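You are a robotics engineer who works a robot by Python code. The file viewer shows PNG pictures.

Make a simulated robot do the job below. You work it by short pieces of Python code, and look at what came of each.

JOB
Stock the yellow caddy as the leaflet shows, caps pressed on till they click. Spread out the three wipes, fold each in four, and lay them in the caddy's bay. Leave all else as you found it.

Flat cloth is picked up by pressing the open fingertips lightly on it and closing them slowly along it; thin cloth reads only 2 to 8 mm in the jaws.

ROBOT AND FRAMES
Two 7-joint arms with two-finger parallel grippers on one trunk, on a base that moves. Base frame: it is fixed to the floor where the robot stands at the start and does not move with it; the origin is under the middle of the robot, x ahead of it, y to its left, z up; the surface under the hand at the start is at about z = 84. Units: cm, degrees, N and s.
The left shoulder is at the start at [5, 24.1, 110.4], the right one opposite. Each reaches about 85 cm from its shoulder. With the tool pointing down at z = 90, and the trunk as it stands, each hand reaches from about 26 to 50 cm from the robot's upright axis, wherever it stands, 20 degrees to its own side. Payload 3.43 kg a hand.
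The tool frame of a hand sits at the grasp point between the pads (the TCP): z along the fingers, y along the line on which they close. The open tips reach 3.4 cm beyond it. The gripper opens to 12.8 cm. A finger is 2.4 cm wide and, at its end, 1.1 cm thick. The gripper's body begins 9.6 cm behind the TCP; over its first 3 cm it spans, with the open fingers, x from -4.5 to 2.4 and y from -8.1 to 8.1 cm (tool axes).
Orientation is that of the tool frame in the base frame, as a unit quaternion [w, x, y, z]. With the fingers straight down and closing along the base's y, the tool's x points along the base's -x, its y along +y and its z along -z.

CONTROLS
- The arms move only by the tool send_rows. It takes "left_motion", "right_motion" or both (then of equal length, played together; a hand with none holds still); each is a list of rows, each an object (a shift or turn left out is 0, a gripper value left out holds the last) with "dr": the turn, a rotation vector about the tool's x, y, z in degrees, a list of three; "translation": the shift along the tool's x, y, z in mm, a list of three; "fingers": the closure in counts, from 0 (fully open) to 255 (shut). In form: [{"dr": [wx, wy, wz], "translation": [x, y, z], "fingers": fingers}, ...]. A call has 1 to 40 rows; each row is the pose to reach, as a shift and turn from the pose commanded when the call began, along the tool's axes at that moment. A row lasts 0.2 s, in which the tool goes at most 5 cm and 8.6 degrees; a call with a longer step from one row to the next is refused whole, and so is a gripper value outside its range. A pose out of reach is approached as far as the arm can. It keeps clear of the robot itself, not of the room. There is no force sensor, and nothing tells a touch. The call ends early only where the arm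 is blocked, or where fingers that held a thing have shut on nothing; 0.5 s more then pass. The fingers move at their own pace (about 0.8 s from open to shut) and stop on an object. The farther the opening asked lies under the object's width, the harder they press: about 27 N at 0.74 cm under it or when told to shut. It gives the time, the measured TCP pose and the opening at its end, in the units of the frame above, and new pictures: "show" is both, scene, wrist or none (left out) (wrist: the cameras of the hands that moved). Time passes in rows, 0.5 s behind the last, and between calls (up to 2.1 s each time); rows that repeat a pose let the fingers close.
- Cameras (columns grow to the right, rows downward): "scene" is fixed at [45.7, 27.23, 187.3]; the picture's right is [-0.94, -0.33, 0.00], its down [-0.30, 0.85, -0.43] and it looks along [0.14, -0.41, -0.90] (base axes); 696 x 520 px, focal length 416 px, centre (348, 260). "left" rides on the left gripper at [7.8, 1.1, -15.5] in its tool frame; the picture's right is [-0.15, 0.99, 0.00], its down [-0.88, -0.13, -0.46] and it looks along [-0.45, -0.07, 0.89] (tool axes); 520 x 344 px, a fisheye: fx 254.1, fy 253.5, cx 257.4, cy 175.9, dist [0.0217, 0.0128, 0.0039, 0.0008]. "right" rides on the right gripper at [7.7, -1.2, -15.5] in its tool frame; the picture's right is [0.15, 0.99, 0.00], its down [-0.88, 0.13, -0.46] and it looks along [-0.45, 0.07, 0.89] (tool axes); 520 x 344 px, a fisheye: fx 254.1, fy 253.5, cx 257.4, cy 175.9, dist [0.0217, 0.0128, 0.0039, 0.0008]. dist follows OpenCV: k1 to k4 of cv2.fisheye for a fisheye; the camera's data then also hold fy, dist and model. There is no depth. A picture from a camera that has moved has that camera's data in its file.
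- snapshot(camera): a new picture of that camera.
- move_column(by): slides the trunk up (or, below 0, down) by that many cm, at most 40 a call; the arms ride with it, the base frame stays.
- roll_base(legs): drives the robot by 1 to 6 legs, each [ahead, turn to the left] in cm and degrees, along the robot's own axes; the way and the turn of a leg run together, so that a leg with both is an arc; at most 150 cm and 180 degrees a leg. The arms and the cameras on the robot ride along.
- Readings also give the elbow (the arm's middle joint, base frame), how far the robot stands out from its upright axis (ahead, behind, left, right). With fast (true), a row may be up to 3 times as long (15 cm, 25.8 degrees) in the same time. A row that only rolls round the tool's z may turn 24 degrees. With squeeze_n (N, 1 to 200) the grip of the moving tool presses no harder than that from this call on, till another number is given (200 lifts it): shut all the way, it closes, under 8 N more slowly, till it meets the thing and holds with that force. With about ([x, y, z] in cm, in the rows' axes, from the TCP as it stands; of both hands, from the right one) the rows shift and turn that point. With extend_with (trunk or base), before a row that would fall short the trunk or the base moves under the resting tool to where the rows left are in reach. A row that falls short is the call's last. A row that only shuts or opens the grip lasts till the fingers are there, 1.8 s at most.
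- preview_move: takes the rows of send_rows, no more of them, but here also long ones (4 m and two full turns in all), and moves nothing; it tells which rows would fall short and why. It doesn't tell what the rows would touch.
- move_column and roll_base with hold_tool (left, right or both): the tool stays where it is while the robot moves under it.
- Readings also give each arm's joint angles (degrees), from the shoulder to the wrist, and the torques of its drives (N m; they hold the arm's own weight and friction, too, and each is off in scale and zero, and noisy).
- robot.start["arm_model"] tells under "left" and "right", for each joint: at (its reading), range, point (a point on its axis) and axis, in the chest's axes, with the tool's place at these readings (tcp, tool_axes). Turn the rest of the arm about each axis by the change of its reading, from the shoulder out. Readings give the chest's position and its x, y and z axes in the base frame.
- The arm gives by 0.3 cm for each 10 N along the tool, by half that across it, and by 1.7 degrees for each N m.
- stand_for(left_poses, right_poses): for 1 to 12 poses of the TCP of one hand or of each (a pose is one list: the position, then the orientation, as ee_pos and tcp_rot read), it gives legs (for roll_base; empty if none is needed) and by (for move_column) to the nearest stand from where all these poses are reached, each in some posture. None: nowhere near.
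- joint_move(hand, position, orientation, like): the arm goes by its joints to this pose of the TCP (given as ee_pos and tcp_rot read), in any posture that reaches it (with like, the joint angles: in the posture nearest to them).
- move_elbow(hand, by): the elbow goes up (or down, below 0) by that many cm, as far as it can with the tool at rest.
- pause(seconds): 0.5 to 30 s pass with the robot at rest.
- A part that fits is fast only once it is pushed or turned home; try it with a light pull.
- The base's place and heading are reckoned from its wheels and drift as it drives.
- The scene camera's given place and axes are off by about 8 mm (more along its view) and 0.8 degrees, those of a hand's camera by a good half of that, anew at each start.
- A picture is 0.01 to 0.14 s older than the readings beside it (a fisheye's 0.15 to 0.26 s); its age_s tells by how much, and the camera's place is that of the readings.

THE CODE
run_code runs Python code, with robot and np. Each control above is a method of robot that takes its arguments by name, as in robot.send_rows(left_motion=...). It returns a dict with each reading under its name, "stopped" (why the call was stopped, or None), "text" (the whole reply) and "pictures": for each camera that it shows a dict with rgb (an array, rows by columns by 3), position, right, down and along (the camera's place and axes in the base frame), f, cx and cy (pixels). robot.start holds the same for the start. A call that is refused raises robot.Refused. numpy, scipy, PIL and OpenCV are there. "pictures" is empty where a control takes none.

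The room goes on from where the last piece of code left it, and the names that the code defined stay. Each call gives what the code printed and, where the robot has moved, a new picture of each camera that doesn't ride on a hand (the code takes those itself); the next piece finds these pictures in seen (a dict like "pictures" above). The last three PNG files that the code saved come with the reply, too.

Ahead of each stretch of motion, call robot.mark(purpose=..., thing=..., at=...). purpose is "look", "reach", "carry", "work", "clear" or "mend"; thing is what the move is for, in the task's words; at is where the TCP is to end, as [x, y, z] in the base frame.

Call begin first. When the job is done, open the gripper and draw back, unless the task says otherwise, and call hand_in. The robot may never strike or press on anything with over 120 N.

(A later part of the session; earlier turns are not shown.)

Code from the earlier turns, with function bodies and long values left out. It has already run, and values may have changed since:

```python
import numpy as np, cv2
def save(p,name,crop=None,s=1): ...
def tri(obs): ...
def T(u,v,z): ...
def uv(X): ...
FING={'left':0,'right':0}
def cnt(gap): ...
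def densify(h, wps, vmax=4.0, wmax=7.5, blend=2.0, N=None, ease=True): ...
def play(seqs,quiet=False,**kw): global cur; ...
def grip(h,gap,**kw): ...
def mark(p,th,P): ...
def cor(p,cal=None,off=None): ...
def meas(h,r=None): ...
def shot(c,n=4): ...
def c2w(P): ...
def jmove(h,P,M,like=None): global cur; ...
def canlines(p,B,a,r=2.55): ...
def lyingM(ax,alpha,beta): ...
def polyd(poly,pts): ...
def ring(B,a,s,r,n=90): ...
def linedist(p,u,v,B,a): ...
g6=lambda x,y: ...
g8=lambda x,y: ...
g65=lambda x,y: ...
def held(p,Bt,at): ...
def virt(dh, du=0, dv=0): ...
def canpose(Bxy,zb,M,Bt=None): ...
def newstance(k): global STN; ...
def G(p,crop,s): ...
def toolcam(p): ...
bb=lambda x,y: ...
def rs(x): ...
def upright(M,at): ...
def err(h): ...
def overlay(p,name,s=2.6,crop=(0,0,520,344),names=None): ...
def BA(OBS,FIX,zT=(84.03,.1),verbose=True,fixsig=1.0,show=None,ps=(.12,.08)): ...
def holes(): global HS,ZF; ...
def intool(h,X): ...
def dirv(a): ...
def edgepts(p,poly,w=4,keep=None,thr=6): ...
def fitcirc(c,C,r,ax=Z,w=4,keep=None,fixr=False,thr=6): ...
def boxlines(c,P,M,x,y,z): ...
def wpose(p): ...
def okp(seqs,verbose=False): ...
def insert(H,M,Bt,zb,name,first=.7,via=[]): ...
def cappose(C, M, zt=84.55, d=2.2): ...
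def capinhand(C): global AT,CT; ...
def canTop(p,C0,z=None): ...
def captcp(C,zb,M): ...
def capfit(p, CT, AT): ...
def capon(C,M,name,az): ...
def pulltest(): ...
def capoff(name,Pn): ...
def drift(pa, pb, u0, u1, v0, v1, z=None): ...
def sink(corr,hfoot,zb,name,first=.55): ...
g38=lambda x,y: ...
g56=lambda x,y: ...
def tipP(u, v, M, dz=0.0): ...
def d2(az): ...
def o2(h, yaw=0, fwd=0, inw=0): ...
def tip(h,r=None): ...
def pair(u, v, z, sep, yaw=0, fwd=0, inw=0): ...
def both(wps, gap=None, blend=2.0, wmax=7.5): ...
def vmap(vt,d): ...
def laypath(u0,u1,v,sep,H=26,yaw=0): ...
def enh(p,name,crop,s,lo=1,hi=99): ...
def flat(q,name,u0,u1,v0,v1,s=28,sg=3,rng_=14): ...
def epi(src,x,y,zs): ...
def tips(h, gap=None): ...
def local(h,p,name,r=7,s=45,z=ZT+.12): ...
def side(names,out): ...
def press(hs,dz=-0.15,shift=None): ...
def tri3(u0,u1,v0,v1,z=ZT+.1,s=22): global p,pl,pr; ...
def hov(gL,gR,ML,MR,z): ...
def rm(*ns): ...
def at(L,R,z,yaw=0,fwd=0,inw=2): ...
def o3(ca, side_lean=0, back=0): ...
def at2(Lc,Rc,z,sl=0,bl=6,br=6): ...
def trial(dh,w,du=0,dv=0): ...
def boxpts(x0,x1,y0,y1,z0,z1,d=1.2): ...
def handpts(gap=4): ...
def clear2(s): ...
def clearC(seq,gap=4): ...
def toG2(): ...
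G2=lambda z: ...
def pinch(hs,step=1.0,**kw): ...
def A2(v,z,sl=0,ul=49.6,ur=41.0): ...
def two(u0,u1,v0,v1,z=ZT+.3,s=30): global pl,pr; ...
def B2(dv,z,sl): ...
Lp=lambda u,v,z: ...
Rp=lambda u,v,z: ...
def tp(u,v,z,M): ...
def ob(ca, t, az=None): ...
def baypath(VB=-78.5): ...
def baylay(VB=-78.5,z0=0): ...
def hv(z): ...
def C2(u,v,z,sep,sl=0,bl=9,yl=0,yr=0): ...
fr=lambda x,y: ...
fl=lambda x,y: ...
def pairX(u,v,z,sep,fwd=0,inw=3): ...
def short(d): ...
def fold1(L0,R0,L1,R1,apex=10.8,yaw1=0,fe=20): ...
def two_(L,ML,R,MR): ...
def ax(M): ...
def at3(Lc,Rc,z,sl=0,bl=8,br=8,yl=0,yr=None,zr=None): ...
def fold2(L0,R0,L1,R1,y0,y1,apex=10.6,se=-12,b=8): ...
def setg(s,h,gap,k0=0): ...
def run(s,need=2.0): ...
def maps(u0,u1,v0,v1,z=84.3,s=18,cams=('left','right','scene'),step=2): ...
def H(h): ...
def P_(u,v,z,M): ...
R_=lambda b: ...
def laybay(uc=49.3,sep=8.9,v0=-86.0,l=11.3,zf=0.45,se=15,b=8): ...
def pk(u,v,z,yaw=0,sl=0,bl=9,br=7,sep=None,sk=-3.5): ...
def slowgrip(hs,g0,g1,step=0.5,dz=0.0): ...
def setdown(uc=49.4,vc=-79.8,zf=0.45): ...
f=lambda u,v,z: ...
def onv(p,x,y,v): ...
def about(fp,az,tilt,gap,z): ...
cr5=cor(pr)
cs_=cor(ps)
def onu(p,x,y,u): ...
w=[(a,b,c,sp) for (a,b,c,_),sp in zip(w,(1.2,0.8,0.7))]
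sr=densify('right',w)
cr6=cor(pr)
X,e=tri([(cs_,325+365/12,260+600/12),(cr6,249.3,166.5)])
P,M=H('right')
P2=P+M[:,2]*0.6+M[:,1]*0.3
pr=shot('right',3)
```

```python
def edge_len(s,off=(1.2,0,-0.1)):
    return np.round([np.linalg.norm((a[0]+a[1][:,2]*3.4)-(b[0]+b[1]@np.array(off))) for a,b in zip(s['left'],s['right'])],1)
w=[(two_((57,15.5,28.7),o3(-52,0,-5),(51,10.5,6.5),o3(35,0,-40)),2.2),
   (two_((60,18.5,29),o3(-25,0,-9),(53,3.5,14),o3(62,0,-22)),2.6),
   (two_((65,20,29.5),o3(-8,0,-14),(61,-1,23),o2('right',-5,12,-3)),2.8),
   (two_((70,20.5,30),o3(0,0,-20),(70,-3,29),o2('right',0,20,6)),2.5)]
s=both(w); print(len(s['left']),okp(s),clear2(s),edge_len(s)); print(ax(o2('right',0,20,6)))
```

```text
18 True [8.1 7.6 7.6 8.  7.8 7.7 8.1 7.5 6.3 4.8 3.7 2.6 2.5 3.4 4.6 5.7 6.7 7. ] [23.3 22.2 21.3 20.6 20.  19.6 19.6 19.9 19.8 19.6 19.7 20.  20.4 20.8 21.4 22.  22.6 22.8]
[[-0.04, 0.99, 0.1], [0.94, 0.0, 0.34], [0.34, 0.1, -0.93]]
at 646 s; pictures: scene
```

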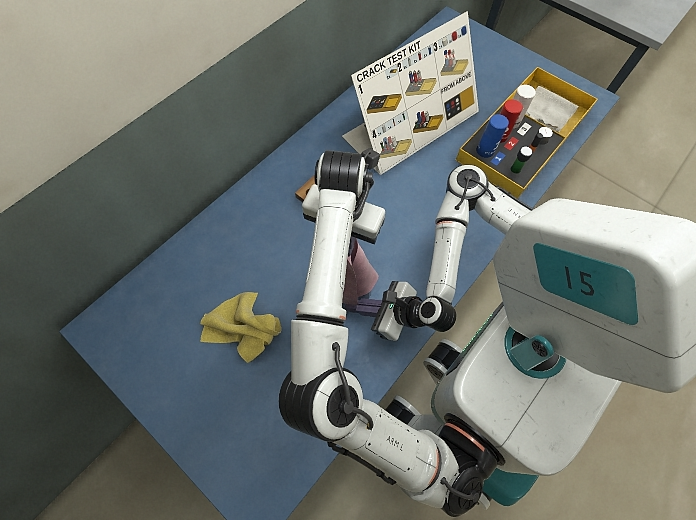

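```python
w[1]=(two_((60,18.8,29),o3(-25,0,-9),(53,2.5,14),o3(62,0,-24)),2.6)
w[2]=(two_((65,20.3,29.5),o3(-8,0,-14),(61,-2.5,23),o2('right',-5,12,8)),2.8)
s=both(w); print(clear2(s).min(),edge_len(s).max())
mark('work','pink wipe',w[-1][0]['left'][0])
if run(s):
    robot.pause(seconds=0.6)
    pl=shot('left',2); pr=shot('right',2); ps=shot('scene',2)
    save(pl,'l.png',s=2); save(pr,'r.png',s=2); enh(ps,'s.png',(230,120,420,330),5)
```

```text
7.0 23.3
t 650.2 stopped None
  left [ 68.81  20.53 117.24] err [-0.03  0.03 -0.  ] 0.3deg gap 0.22 [ 141.   14. -125.   64.  -52.   83.   39.]
  right [ 68.88  -3.36 116.24] err [ 0.04 -0.    0.01] 0.2deg gap 0.17 [118.  19. -82.  63. -83.  98. -46.]
at 651 s; pictures: scene, l.png, r.png, s.png
```

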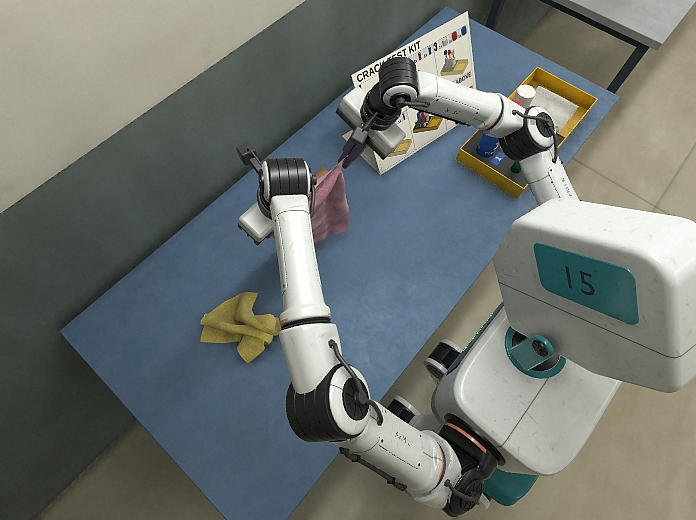

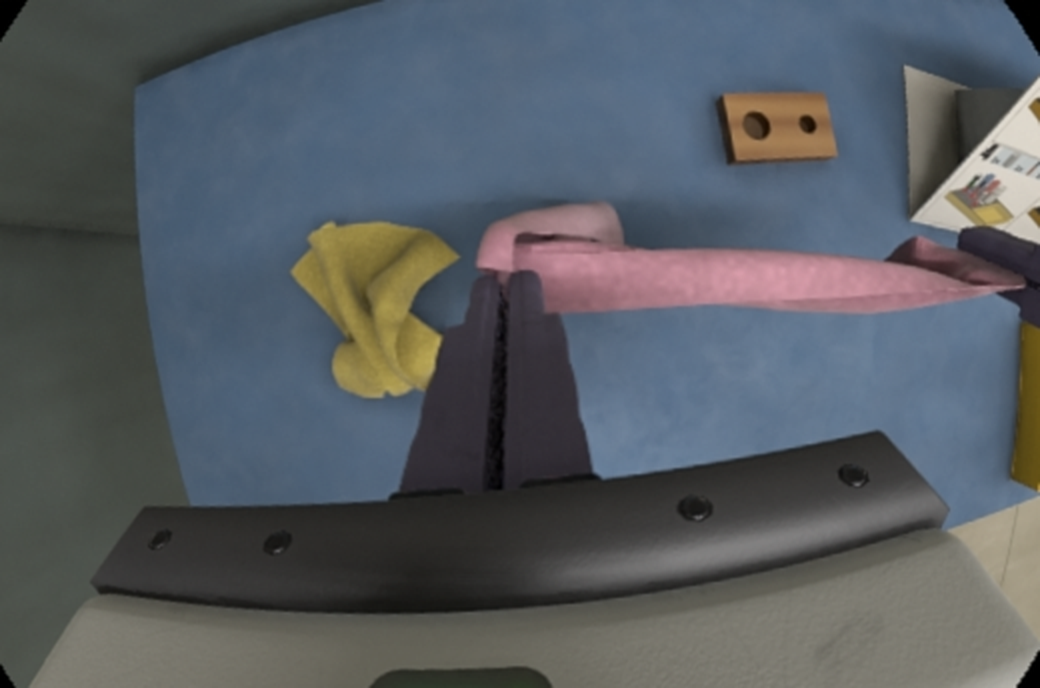

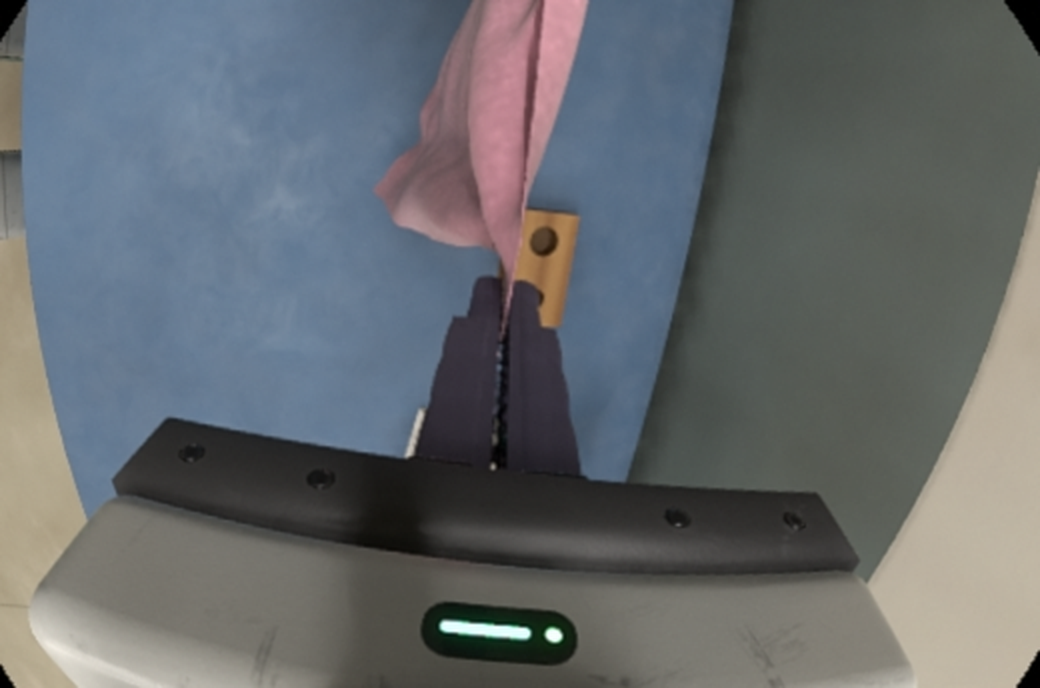

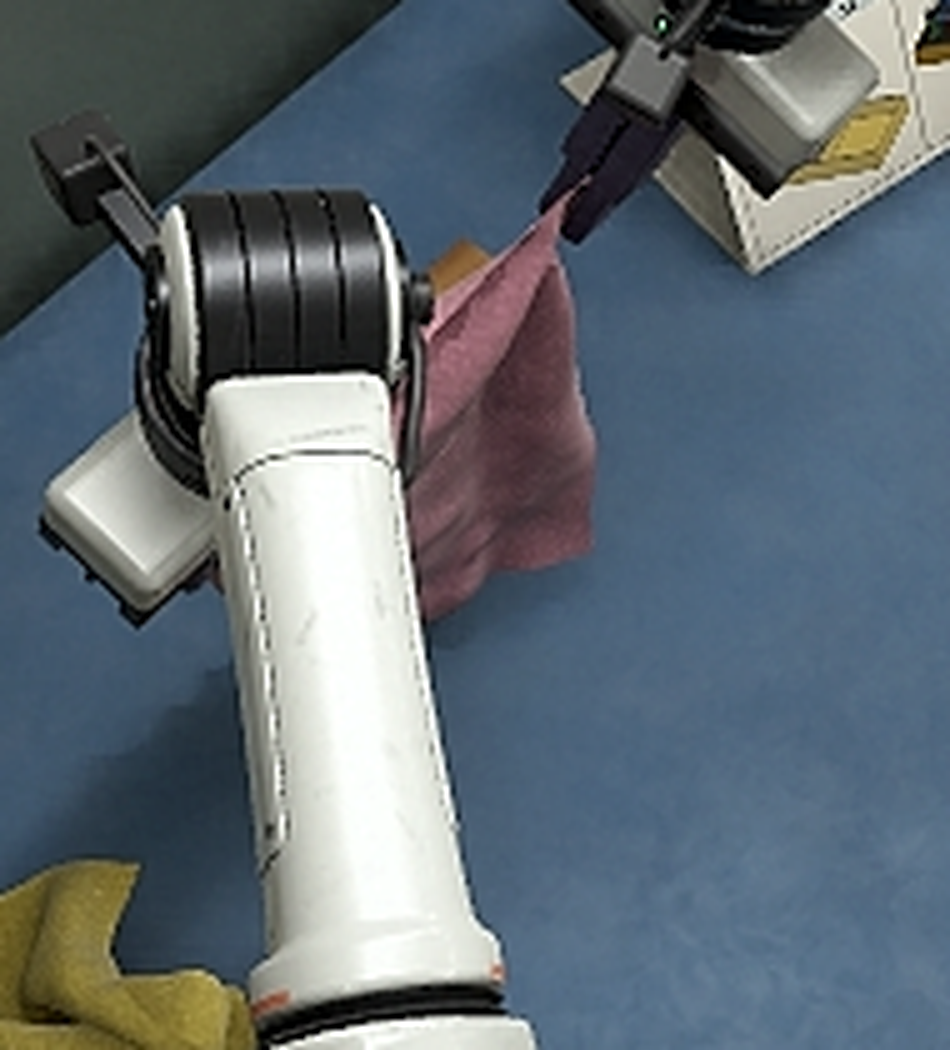

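```python
from scipy.spatial.transform import Rotation as Rot
def og(ca,fwd=0,sd=0):
    M=o3(ca,0,0); Uv=np.array(T(1,0,0))-np.array(T(0,0,0)); Vv=np.array(T(0,1,0))-np.array(T(0,0,0))
    r=np.radians(-fwd)*Vv+np.radians(sd)*Uv
    return Rot.from_rotvec(r).as_matrix()@M
print(ax(og(90,20,-25)))
RH=P_(70,-3,30.5,o2('right',0,20,6))
for th,fw,sd in [(90,18,-25),(80,18,-20),(70,18,-20)]:
    w=[({'left':P_(70,20.6,31,og(th/2,19,sd/2)),'right':RH},3),({'left':P_(70,20.7,32,og(th,fw,sd)),'right':RH},3)]
    s=both(w); print(th,len(s['left']),okp(s),clear2(s).min(),edge_len(s).max())
```

```text
[[0.07, 0.91, -0.41], [0.94, 0.07, 0.33], [0.33, -0.41, -0.85]]
90 15 True 7.0 23.0
80 14 True 7.0 23.0
70 12 True 7.0 23.0
at 652 s; pictures: scene
```

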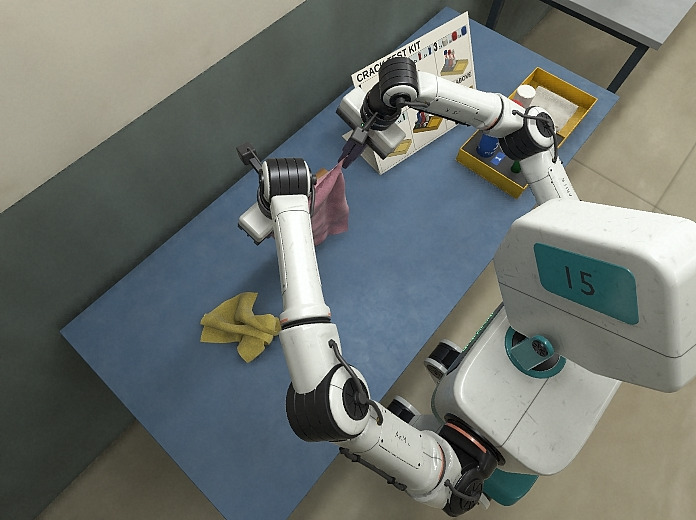

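```python
w=[({'left':P_(70,20.6,31,og(45,19,-12)),'right':RH},3),({'left':P_(70,20.7,32,og(90,18,-25)),'right':RH},3)]
s=both(w)
if run(s):
    robot.pause(seconds=0.5)
    pl=shot('left',2); pr=shot('right',2); ps=shot('scene',2)
    save(pl,'l.png',s=2); save(pr,'r.png',s=2); enh(ps,'s.png',(210,120,400,330),5)
```

```text
t 655.0 stopped None
  left [ 68.97  22.09 118.98] err [-0.01 -0.02  0.01] 0.2deg gap 0.22 [ 140.   28. -125.   66.  -36.   74.  120.]
  right [ 68.89  -3.31 117.66] err [ 0.04  0.04 -0.07] 0.2deg gap 0.17 [119.  18. -82.  60. -83.  99. -48.]
at 656 s; pictures: scene, l.png, r.png, s.png
```

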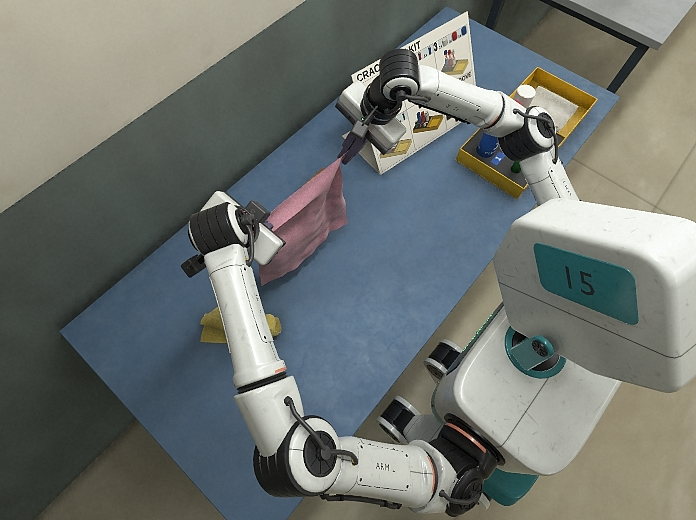

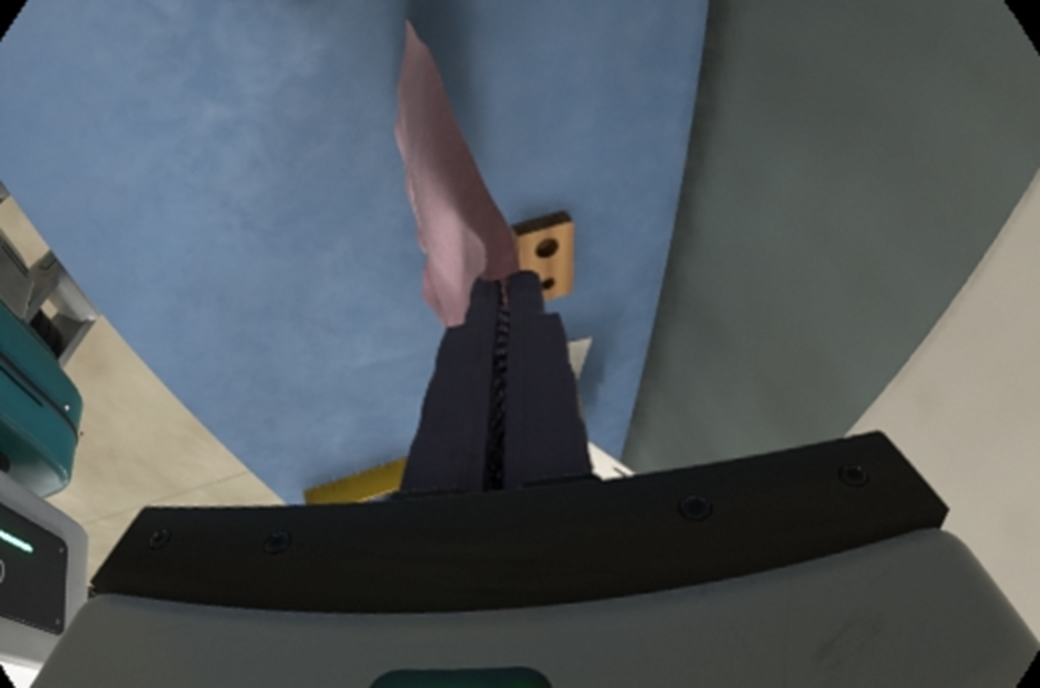

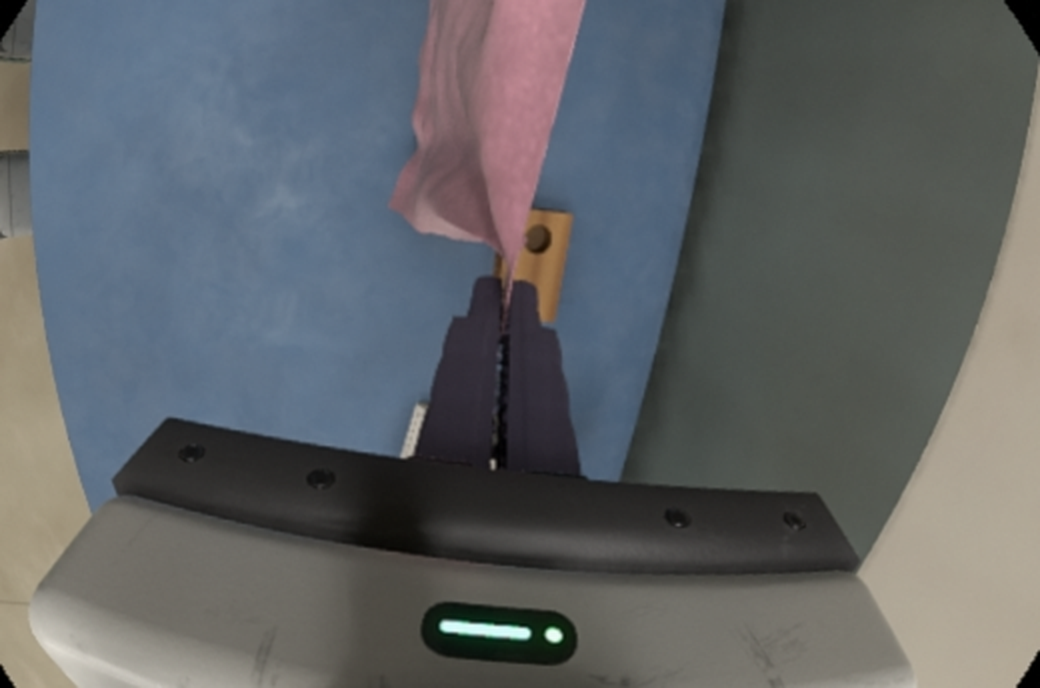

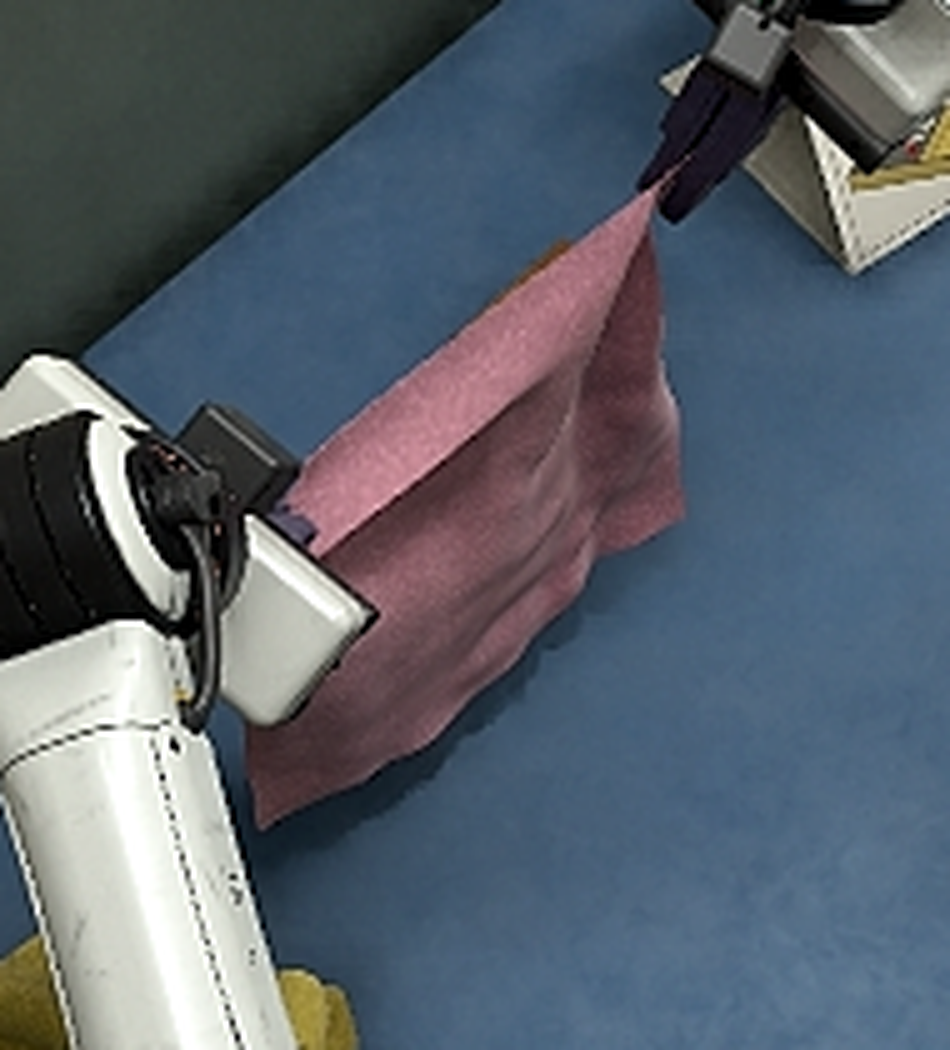

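```python
def pp(u,z,fw,sd=-25,inw=6,dz=1.2,vl=20.2,sp=23.7,th=90):
    return {'left':P_(u,vl,z+dz,og(th,fw,sd)),'right':P_(u,vl-sp,z,o2('right',0,fw,inw))}
for u0,fw0,sd in [(39,0,-25),(39,6,-20),(41,0,-15),(41,8,-25)]:
    w=[(pp(55,31,10,sd),3.0),(pp(u0+1,31,fw0,sd),2.0),(pp(u0,28,fw0,sd),1.5),(pp(62,6.0,10,sd),2.5),(pp(70,1.2,14,sd,dz=0.3),1.5)]
    s=both(w); print(u0,fw0,sd,len(s['left']),okp(s),clear2(s).min(),edge_len(s).max())
```

```text
39 0 -25 35 True 16.6 23.1
39 6 -20 36 True 15.7 23.1
41 0 -15 34 True 14.6 23.1
41 8 -25 34 True 16.6 23.1
at 656 s; pictures: scene
```

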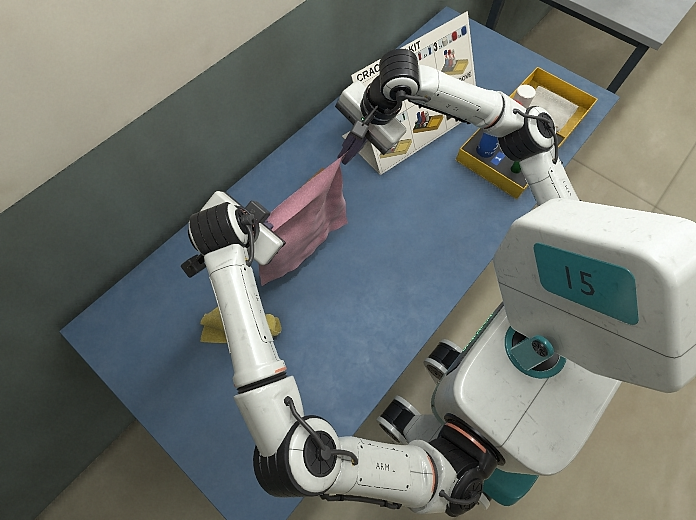

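```python
w=[(pp(55,31.5,10),3.0),(pp(42,31.5,2),2.2),(pp(39,30.5,0),1.0)]
mark('work','pink wipe',pp(70,1.2,14,dz=0.3)['left'][0])
if run(both(w)):
    w=[(pp(42,27,1),1.6),(pp(62,6.3,10),2.5),(pp(70,1.2,14,dz=0.3),1.5)]
    if run(both(w)):
        maps(36,76,-12,28,z=84.2,s=16)
```

```text
t 659.7 stopped None
  left [ 38.98  21.59 118.84] err [-0.02 -0.05  0.01] 0.1deg gap 0.22 [ 156.   53. -105.  113.  -28.   87.  157.]
  right [ 39.02  -3.8  117.93] err [ 0.02  0.06 -0.  ] 0.2deg gap 0.17 [138.  37. -83. 106. -40. 104. -11.]
t 664.8 stopped None
  left [69.24 21.66 88.56] err [0.04 0.04 0.03] 0.4deg gap 0.22 [ 109.   38. -121.   87.  -62.   46.  128.]
  right [69.23 -3.78 88.49] err [ 0.04  0.08 -0.04] 0.1deg gap 0.17 [ 101.   27. -105.   82.  -86.   68.  -37.]
at 665 s; pictures: scene, abc.png
```

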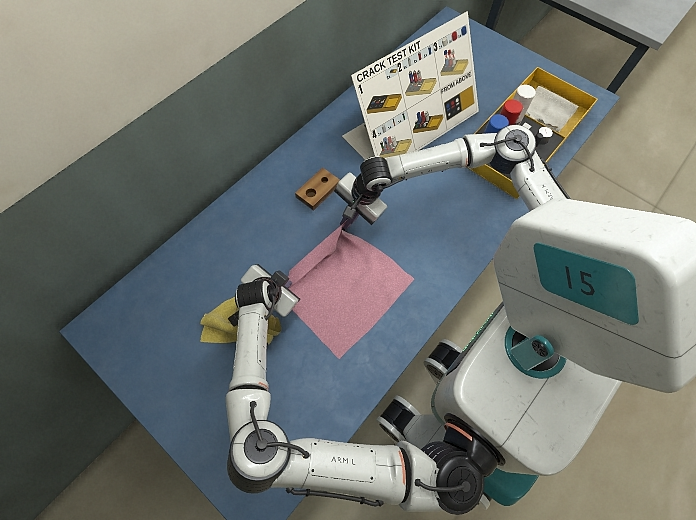

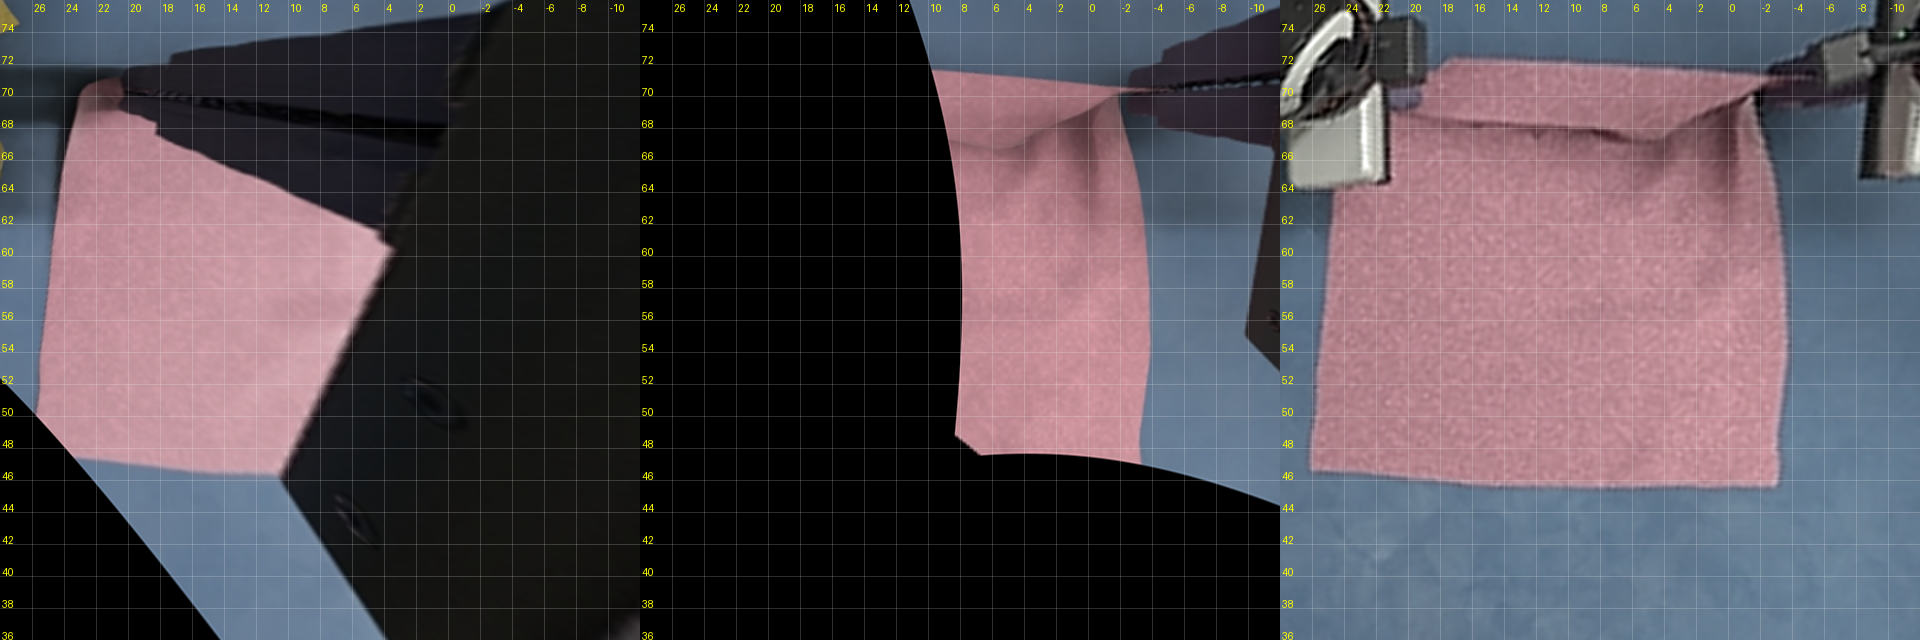

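```python
enh(pl,'l.png',(130,40,380,260),4); enh(pr,'r.png',(130,0,380,220),4); enh(ps,'s.png',(270,200,380,330),8)
```

```text
at 665 s; pictures: l.png, r.png, s.png
```

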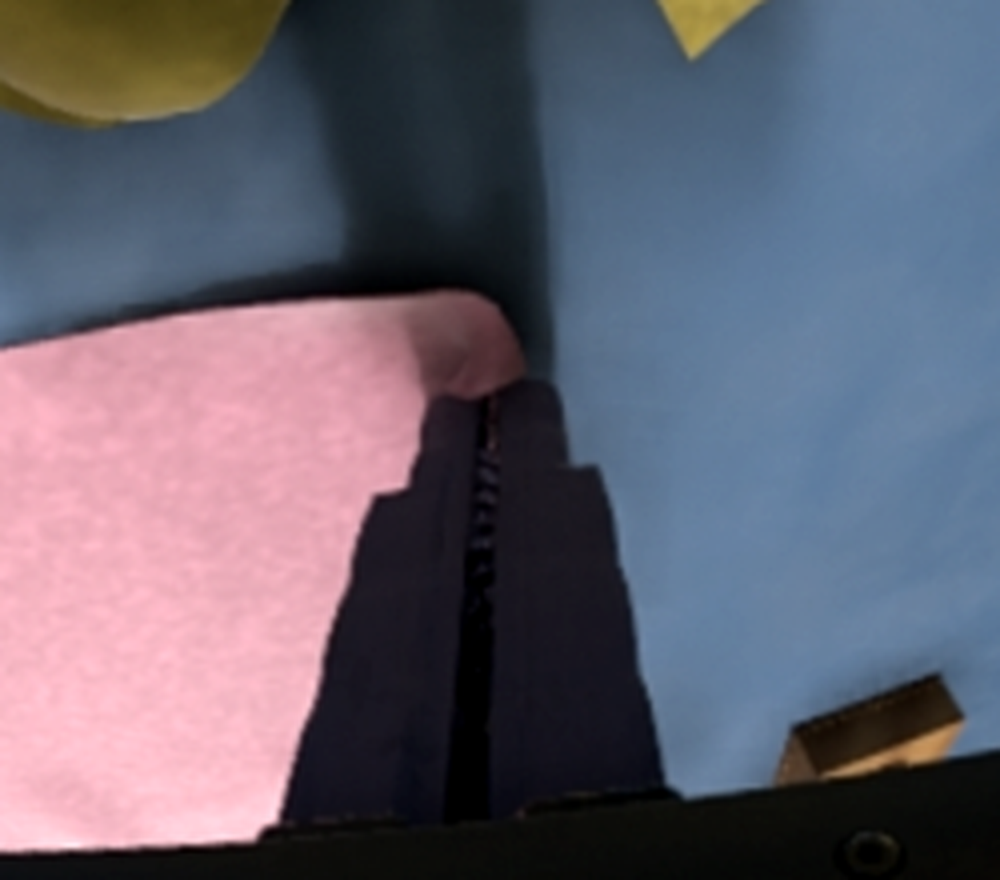

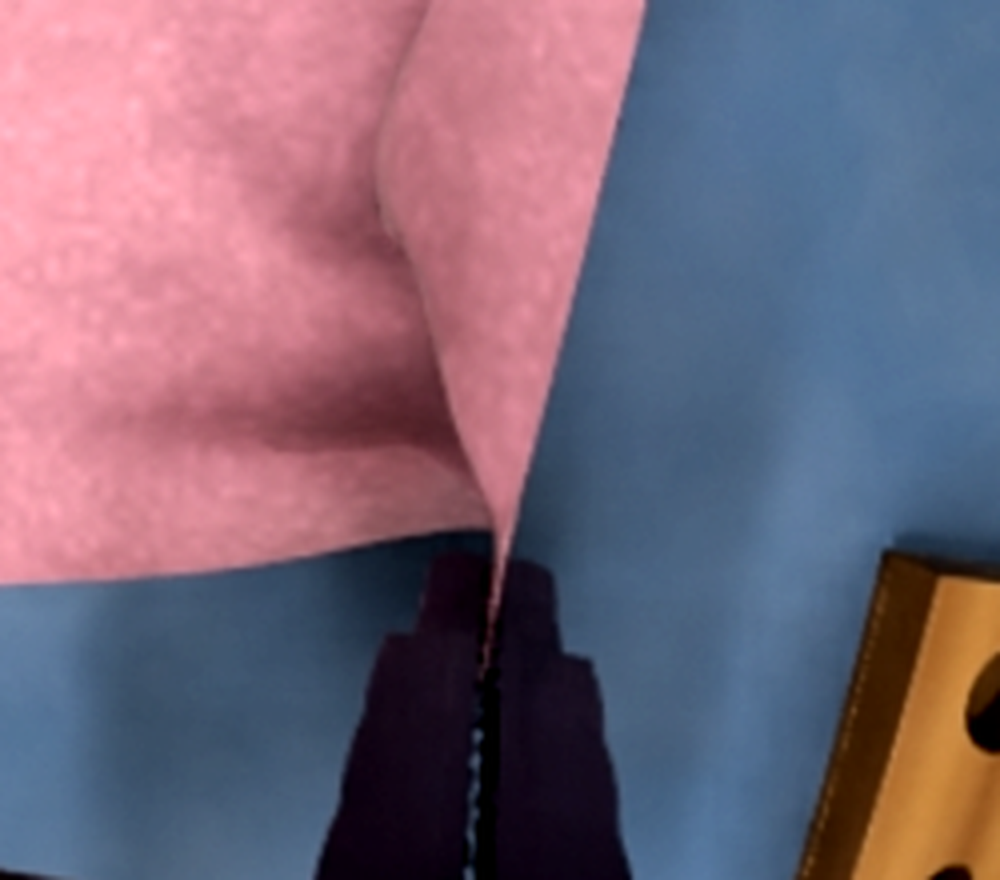

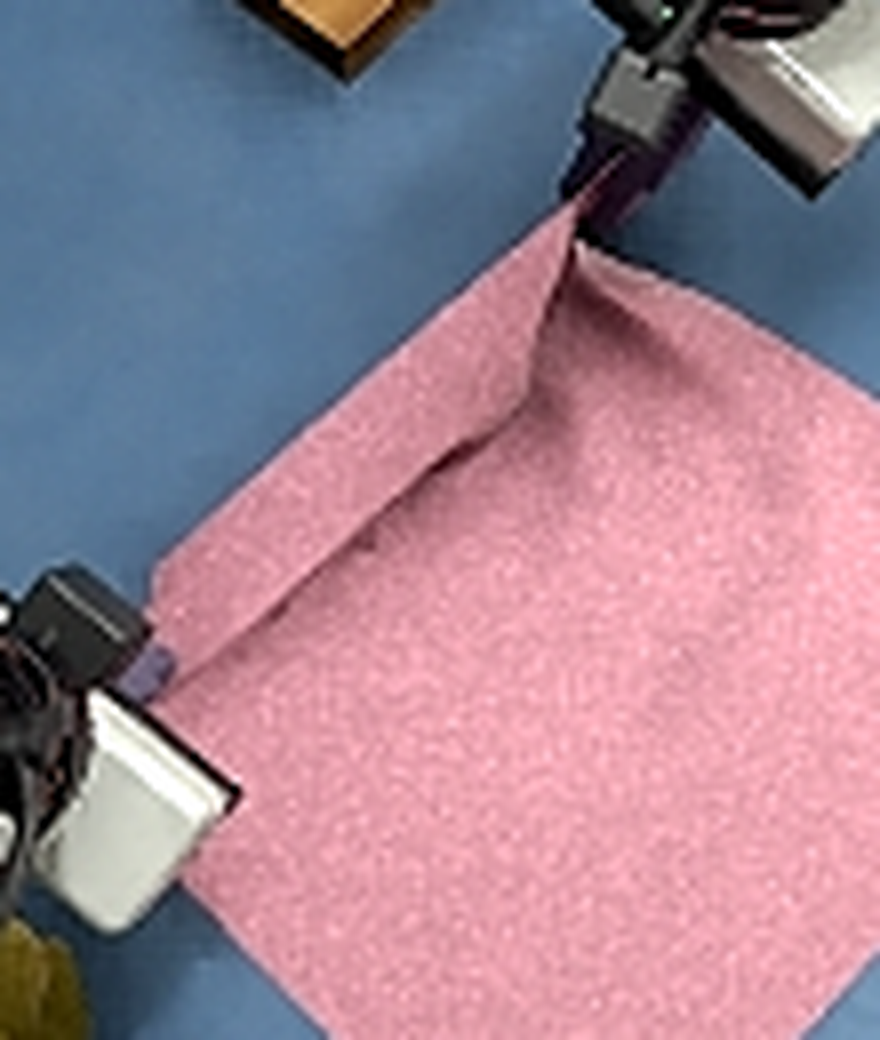

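```python
mark('clear','pink wipe',P_(75,23,4,og(90,18,-20))[0])
grip(['left','right'],2.4)
w=[(two_((72.3,21.5,1.25),og(90,14,-22),(72.5,-4.2,1.0),o2('right',0,14,4)),1.2),
   (two_((75.3,23.3,1.25),og(90,15,-18),(76,-5.0,1.0),o2('right',0,18,2)),1.3),
   (two_((75.5,23.3,6),og(85,18,-15),(76,-5.0,6),o2('right',0,20,0)),2)]
if run(both(w,blend=1.0)):
    maps(40,82,-12,30,z=84.2,s=15)
```

```text
t 665.6 stopped None
  left [69.21 21.68 88.53] err [ 0.01  0.06 -0.  ] 0.3deg gap 2.41 [ 109.   39. -121.   88.  -63.   46.  128.]
  right [69.23 -3.79 88.5 ] err [ 0.05  0.07 -0.03] 0.1deg gap 2.38 [ 101.   27. -105.   82.  -87.   68.  -37.]
t 667.9 stopped None
  left [74.47 24.22 93.19] err [0.   0.05 0.02] 0.4deg gap 2.41 [ 114.   31. -122.   76.  -64.   54.  122.]
  right [74.85 -4.91 93.23] err [ 0.01  0.09 -0.01] 0.2deg gap 2.38 [ 105.   20. -106.   69.  -88.   71.  -42.]
at 668 s; pictures: scene, abc.png
```

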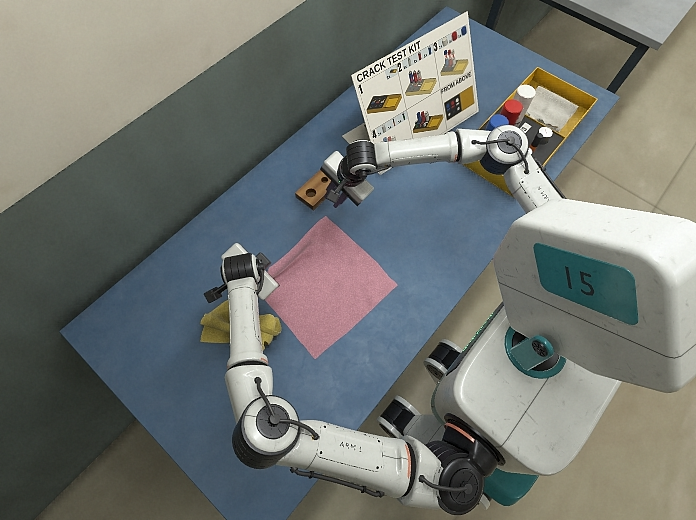

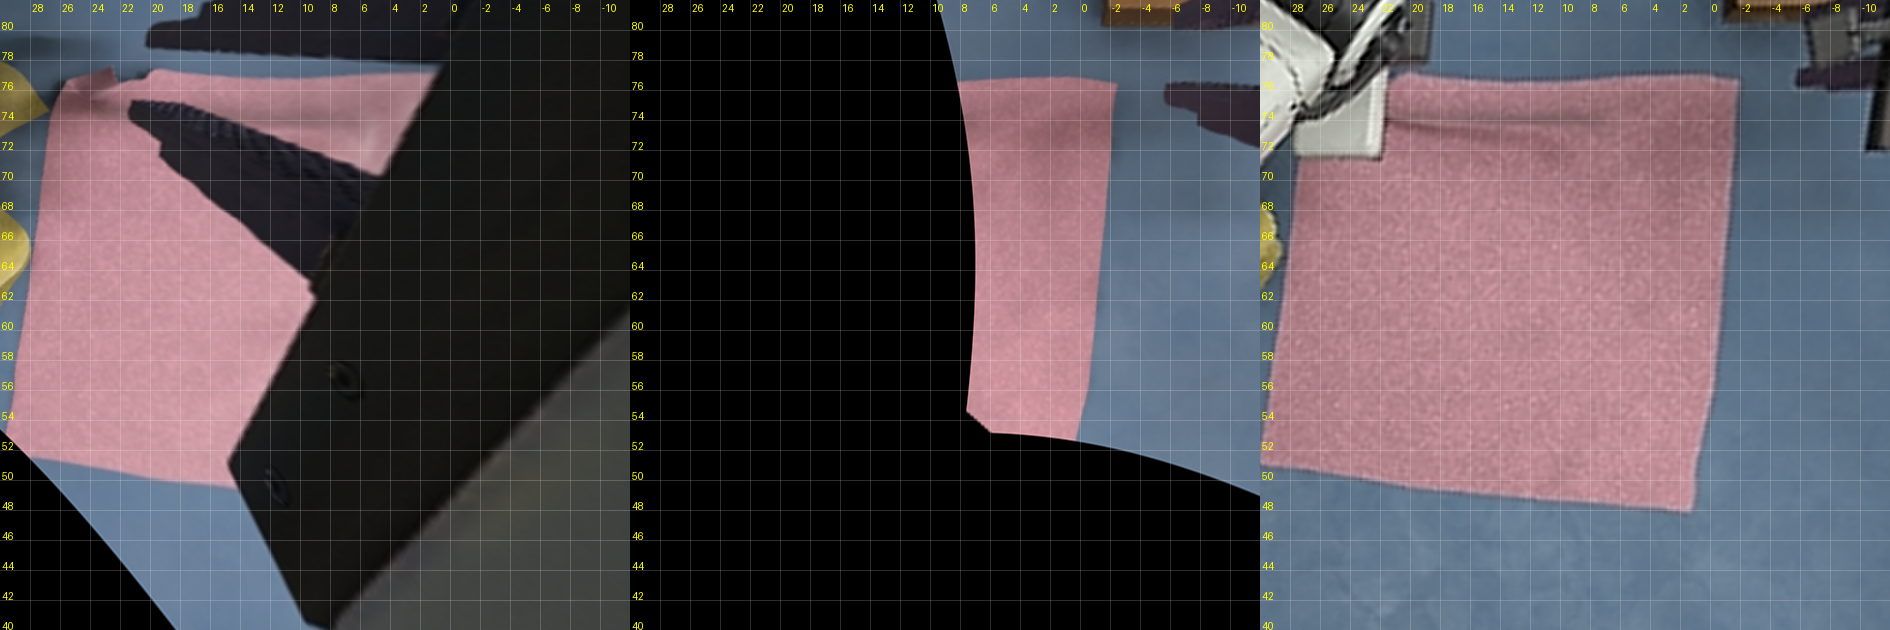

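```python
MLf=o2('left',8,0,18); MRf=o2('right',-10,0,18); print(ax(MLf),ax(MRf))
w=[(two_((73,24,8),og(30,10,-8),(75,-2.5,5),o2('right',-4,12,7)),3),(two_((73,24,7),og(-35,5,-10),(75,-1,3.5),o2('right',-8,4,14)),3),(two_((74,24,4),MLf,(75.0,-0.2,2.2),MRf),2)]
s=both(w,wmax=8.4); setg(s,'right',4.2); print(len(s['left']),okp(s),clear2(s).min())
print(okp(both(w+[(two_((76,24.5,0.3),MLf,(75.4,-0.2,0.3),MRf),1)])))
```

```text
[[0.13, -0.94, 0.31], [-0.99, -0.14, 0.0], [0.04, -0.31, -0.95]] [[0.17, 0.94, 0.31], [0.98, -0.17, 0.0], [0.05, 0.3, -0.95]]
22 True 10.8
True
at 668 s; pictures: scene
```

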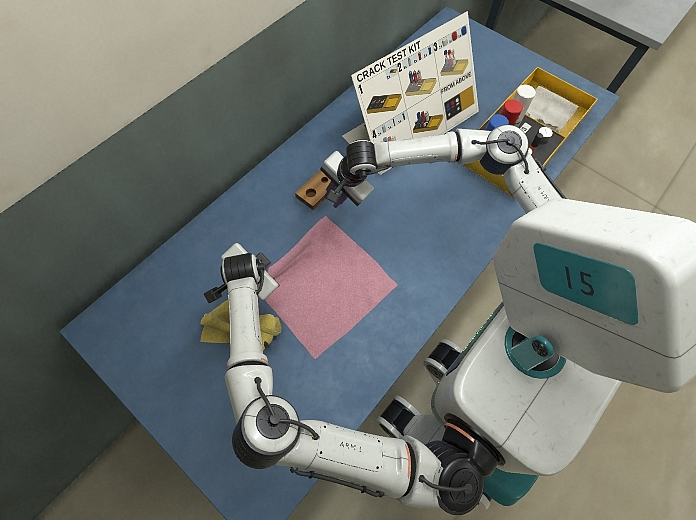

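```python
mark('reach','pink wipe',w[-1][0]['left'][0])
if run(s):
    pl=shot('left',4); pr=shot('right',4)
    local('left',pl,'l.png'); local('right',pr,'r.png'); enh(pl,'l2.png',(130,20,380,240),4)
```

```text
t 672.6 stopped None
  left [73.81 25.05 91.27] err [-0.05  0.01 -0.01] 0.2deg gap 2.41 [  98.   28. -100.   55.  -66.   78.  -55.]
  right [74.86 -1.2  89.51] err [0.04 0.04 0.03] 0.2deg gap 4.17 [ 94.  12. -96.  42. -69.  78. -54.]
at 673 s; pictures: scene, l.png, r.png, l2.png
```

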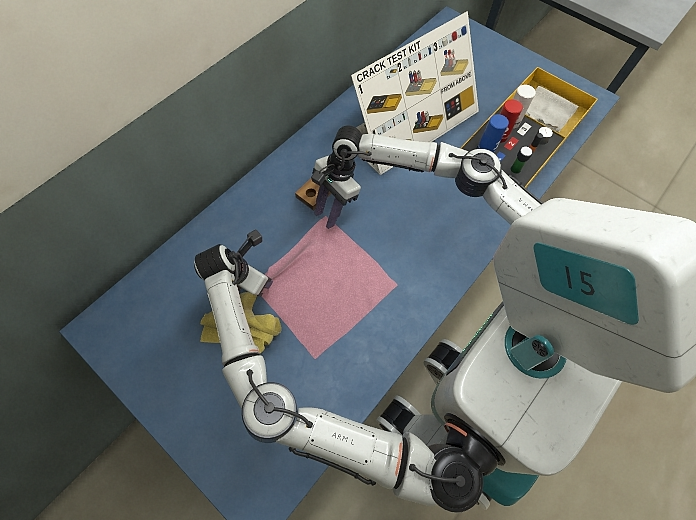

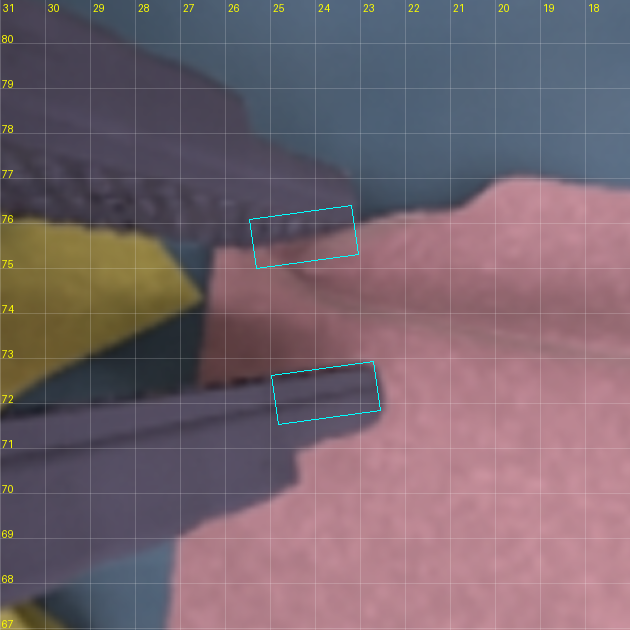

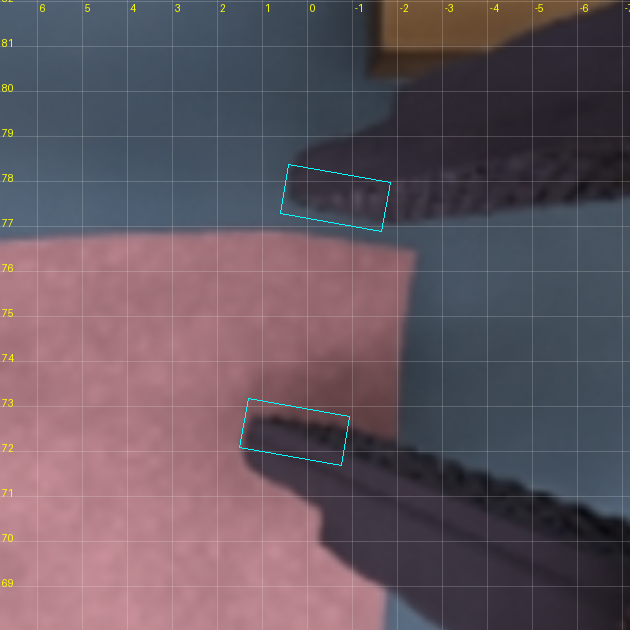

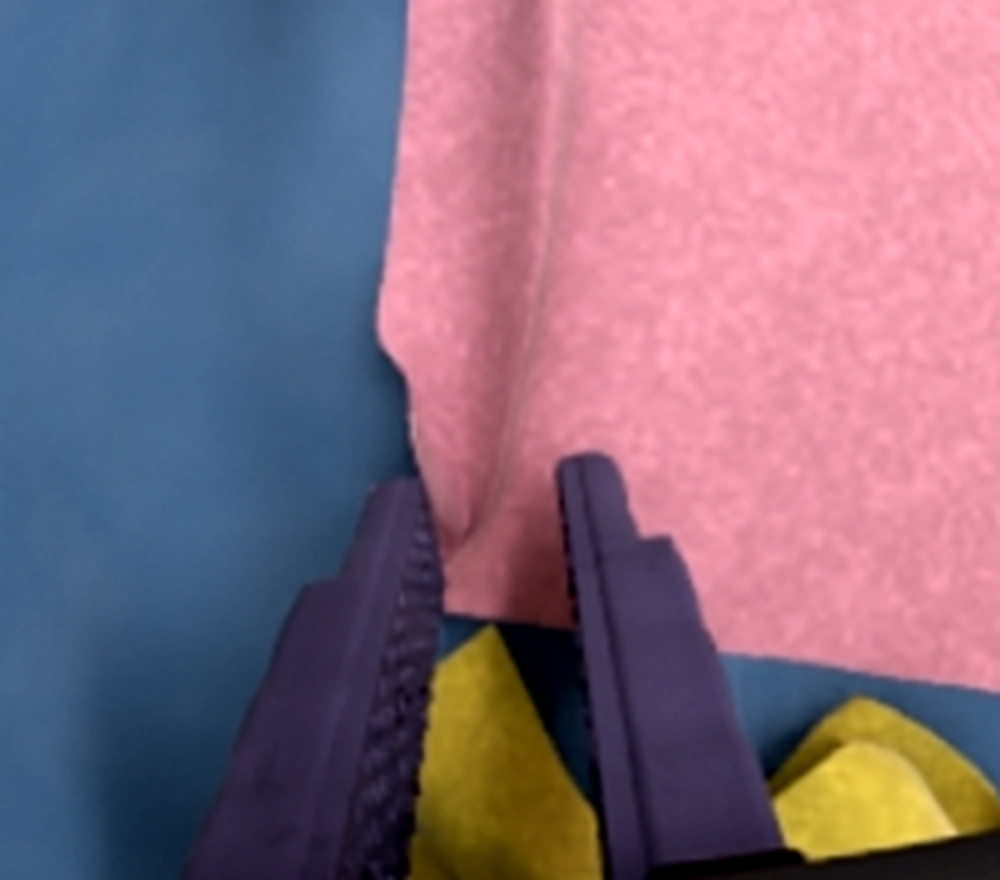

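```python
grip('left',7.0)
pl=shot('left',6); local('left',pl,'l.png',r=6,s=60); enh(pl,'l2.png',(190,70,310,200),8)
ps=shot('scene',6); enh(ps,'s.png',(245,250,305,310),12)
```

```text
t 673.6 stopped None
  left [73.79 25.07 91.26] err [-0.06  0.03 -0.02] 0.3deg gap 6.94 [  98.   28. -100.   55.  -66.   78.  -55.]
  right [74.85 -1.19 89.5 ] err [0.03 0.04 0.02] 0.3deg gap 4.17 [ 94.  12. -96.  42. -69.  78. -54.]
at 674 s; pictures: scene, l.png, l2.png, s.png
```

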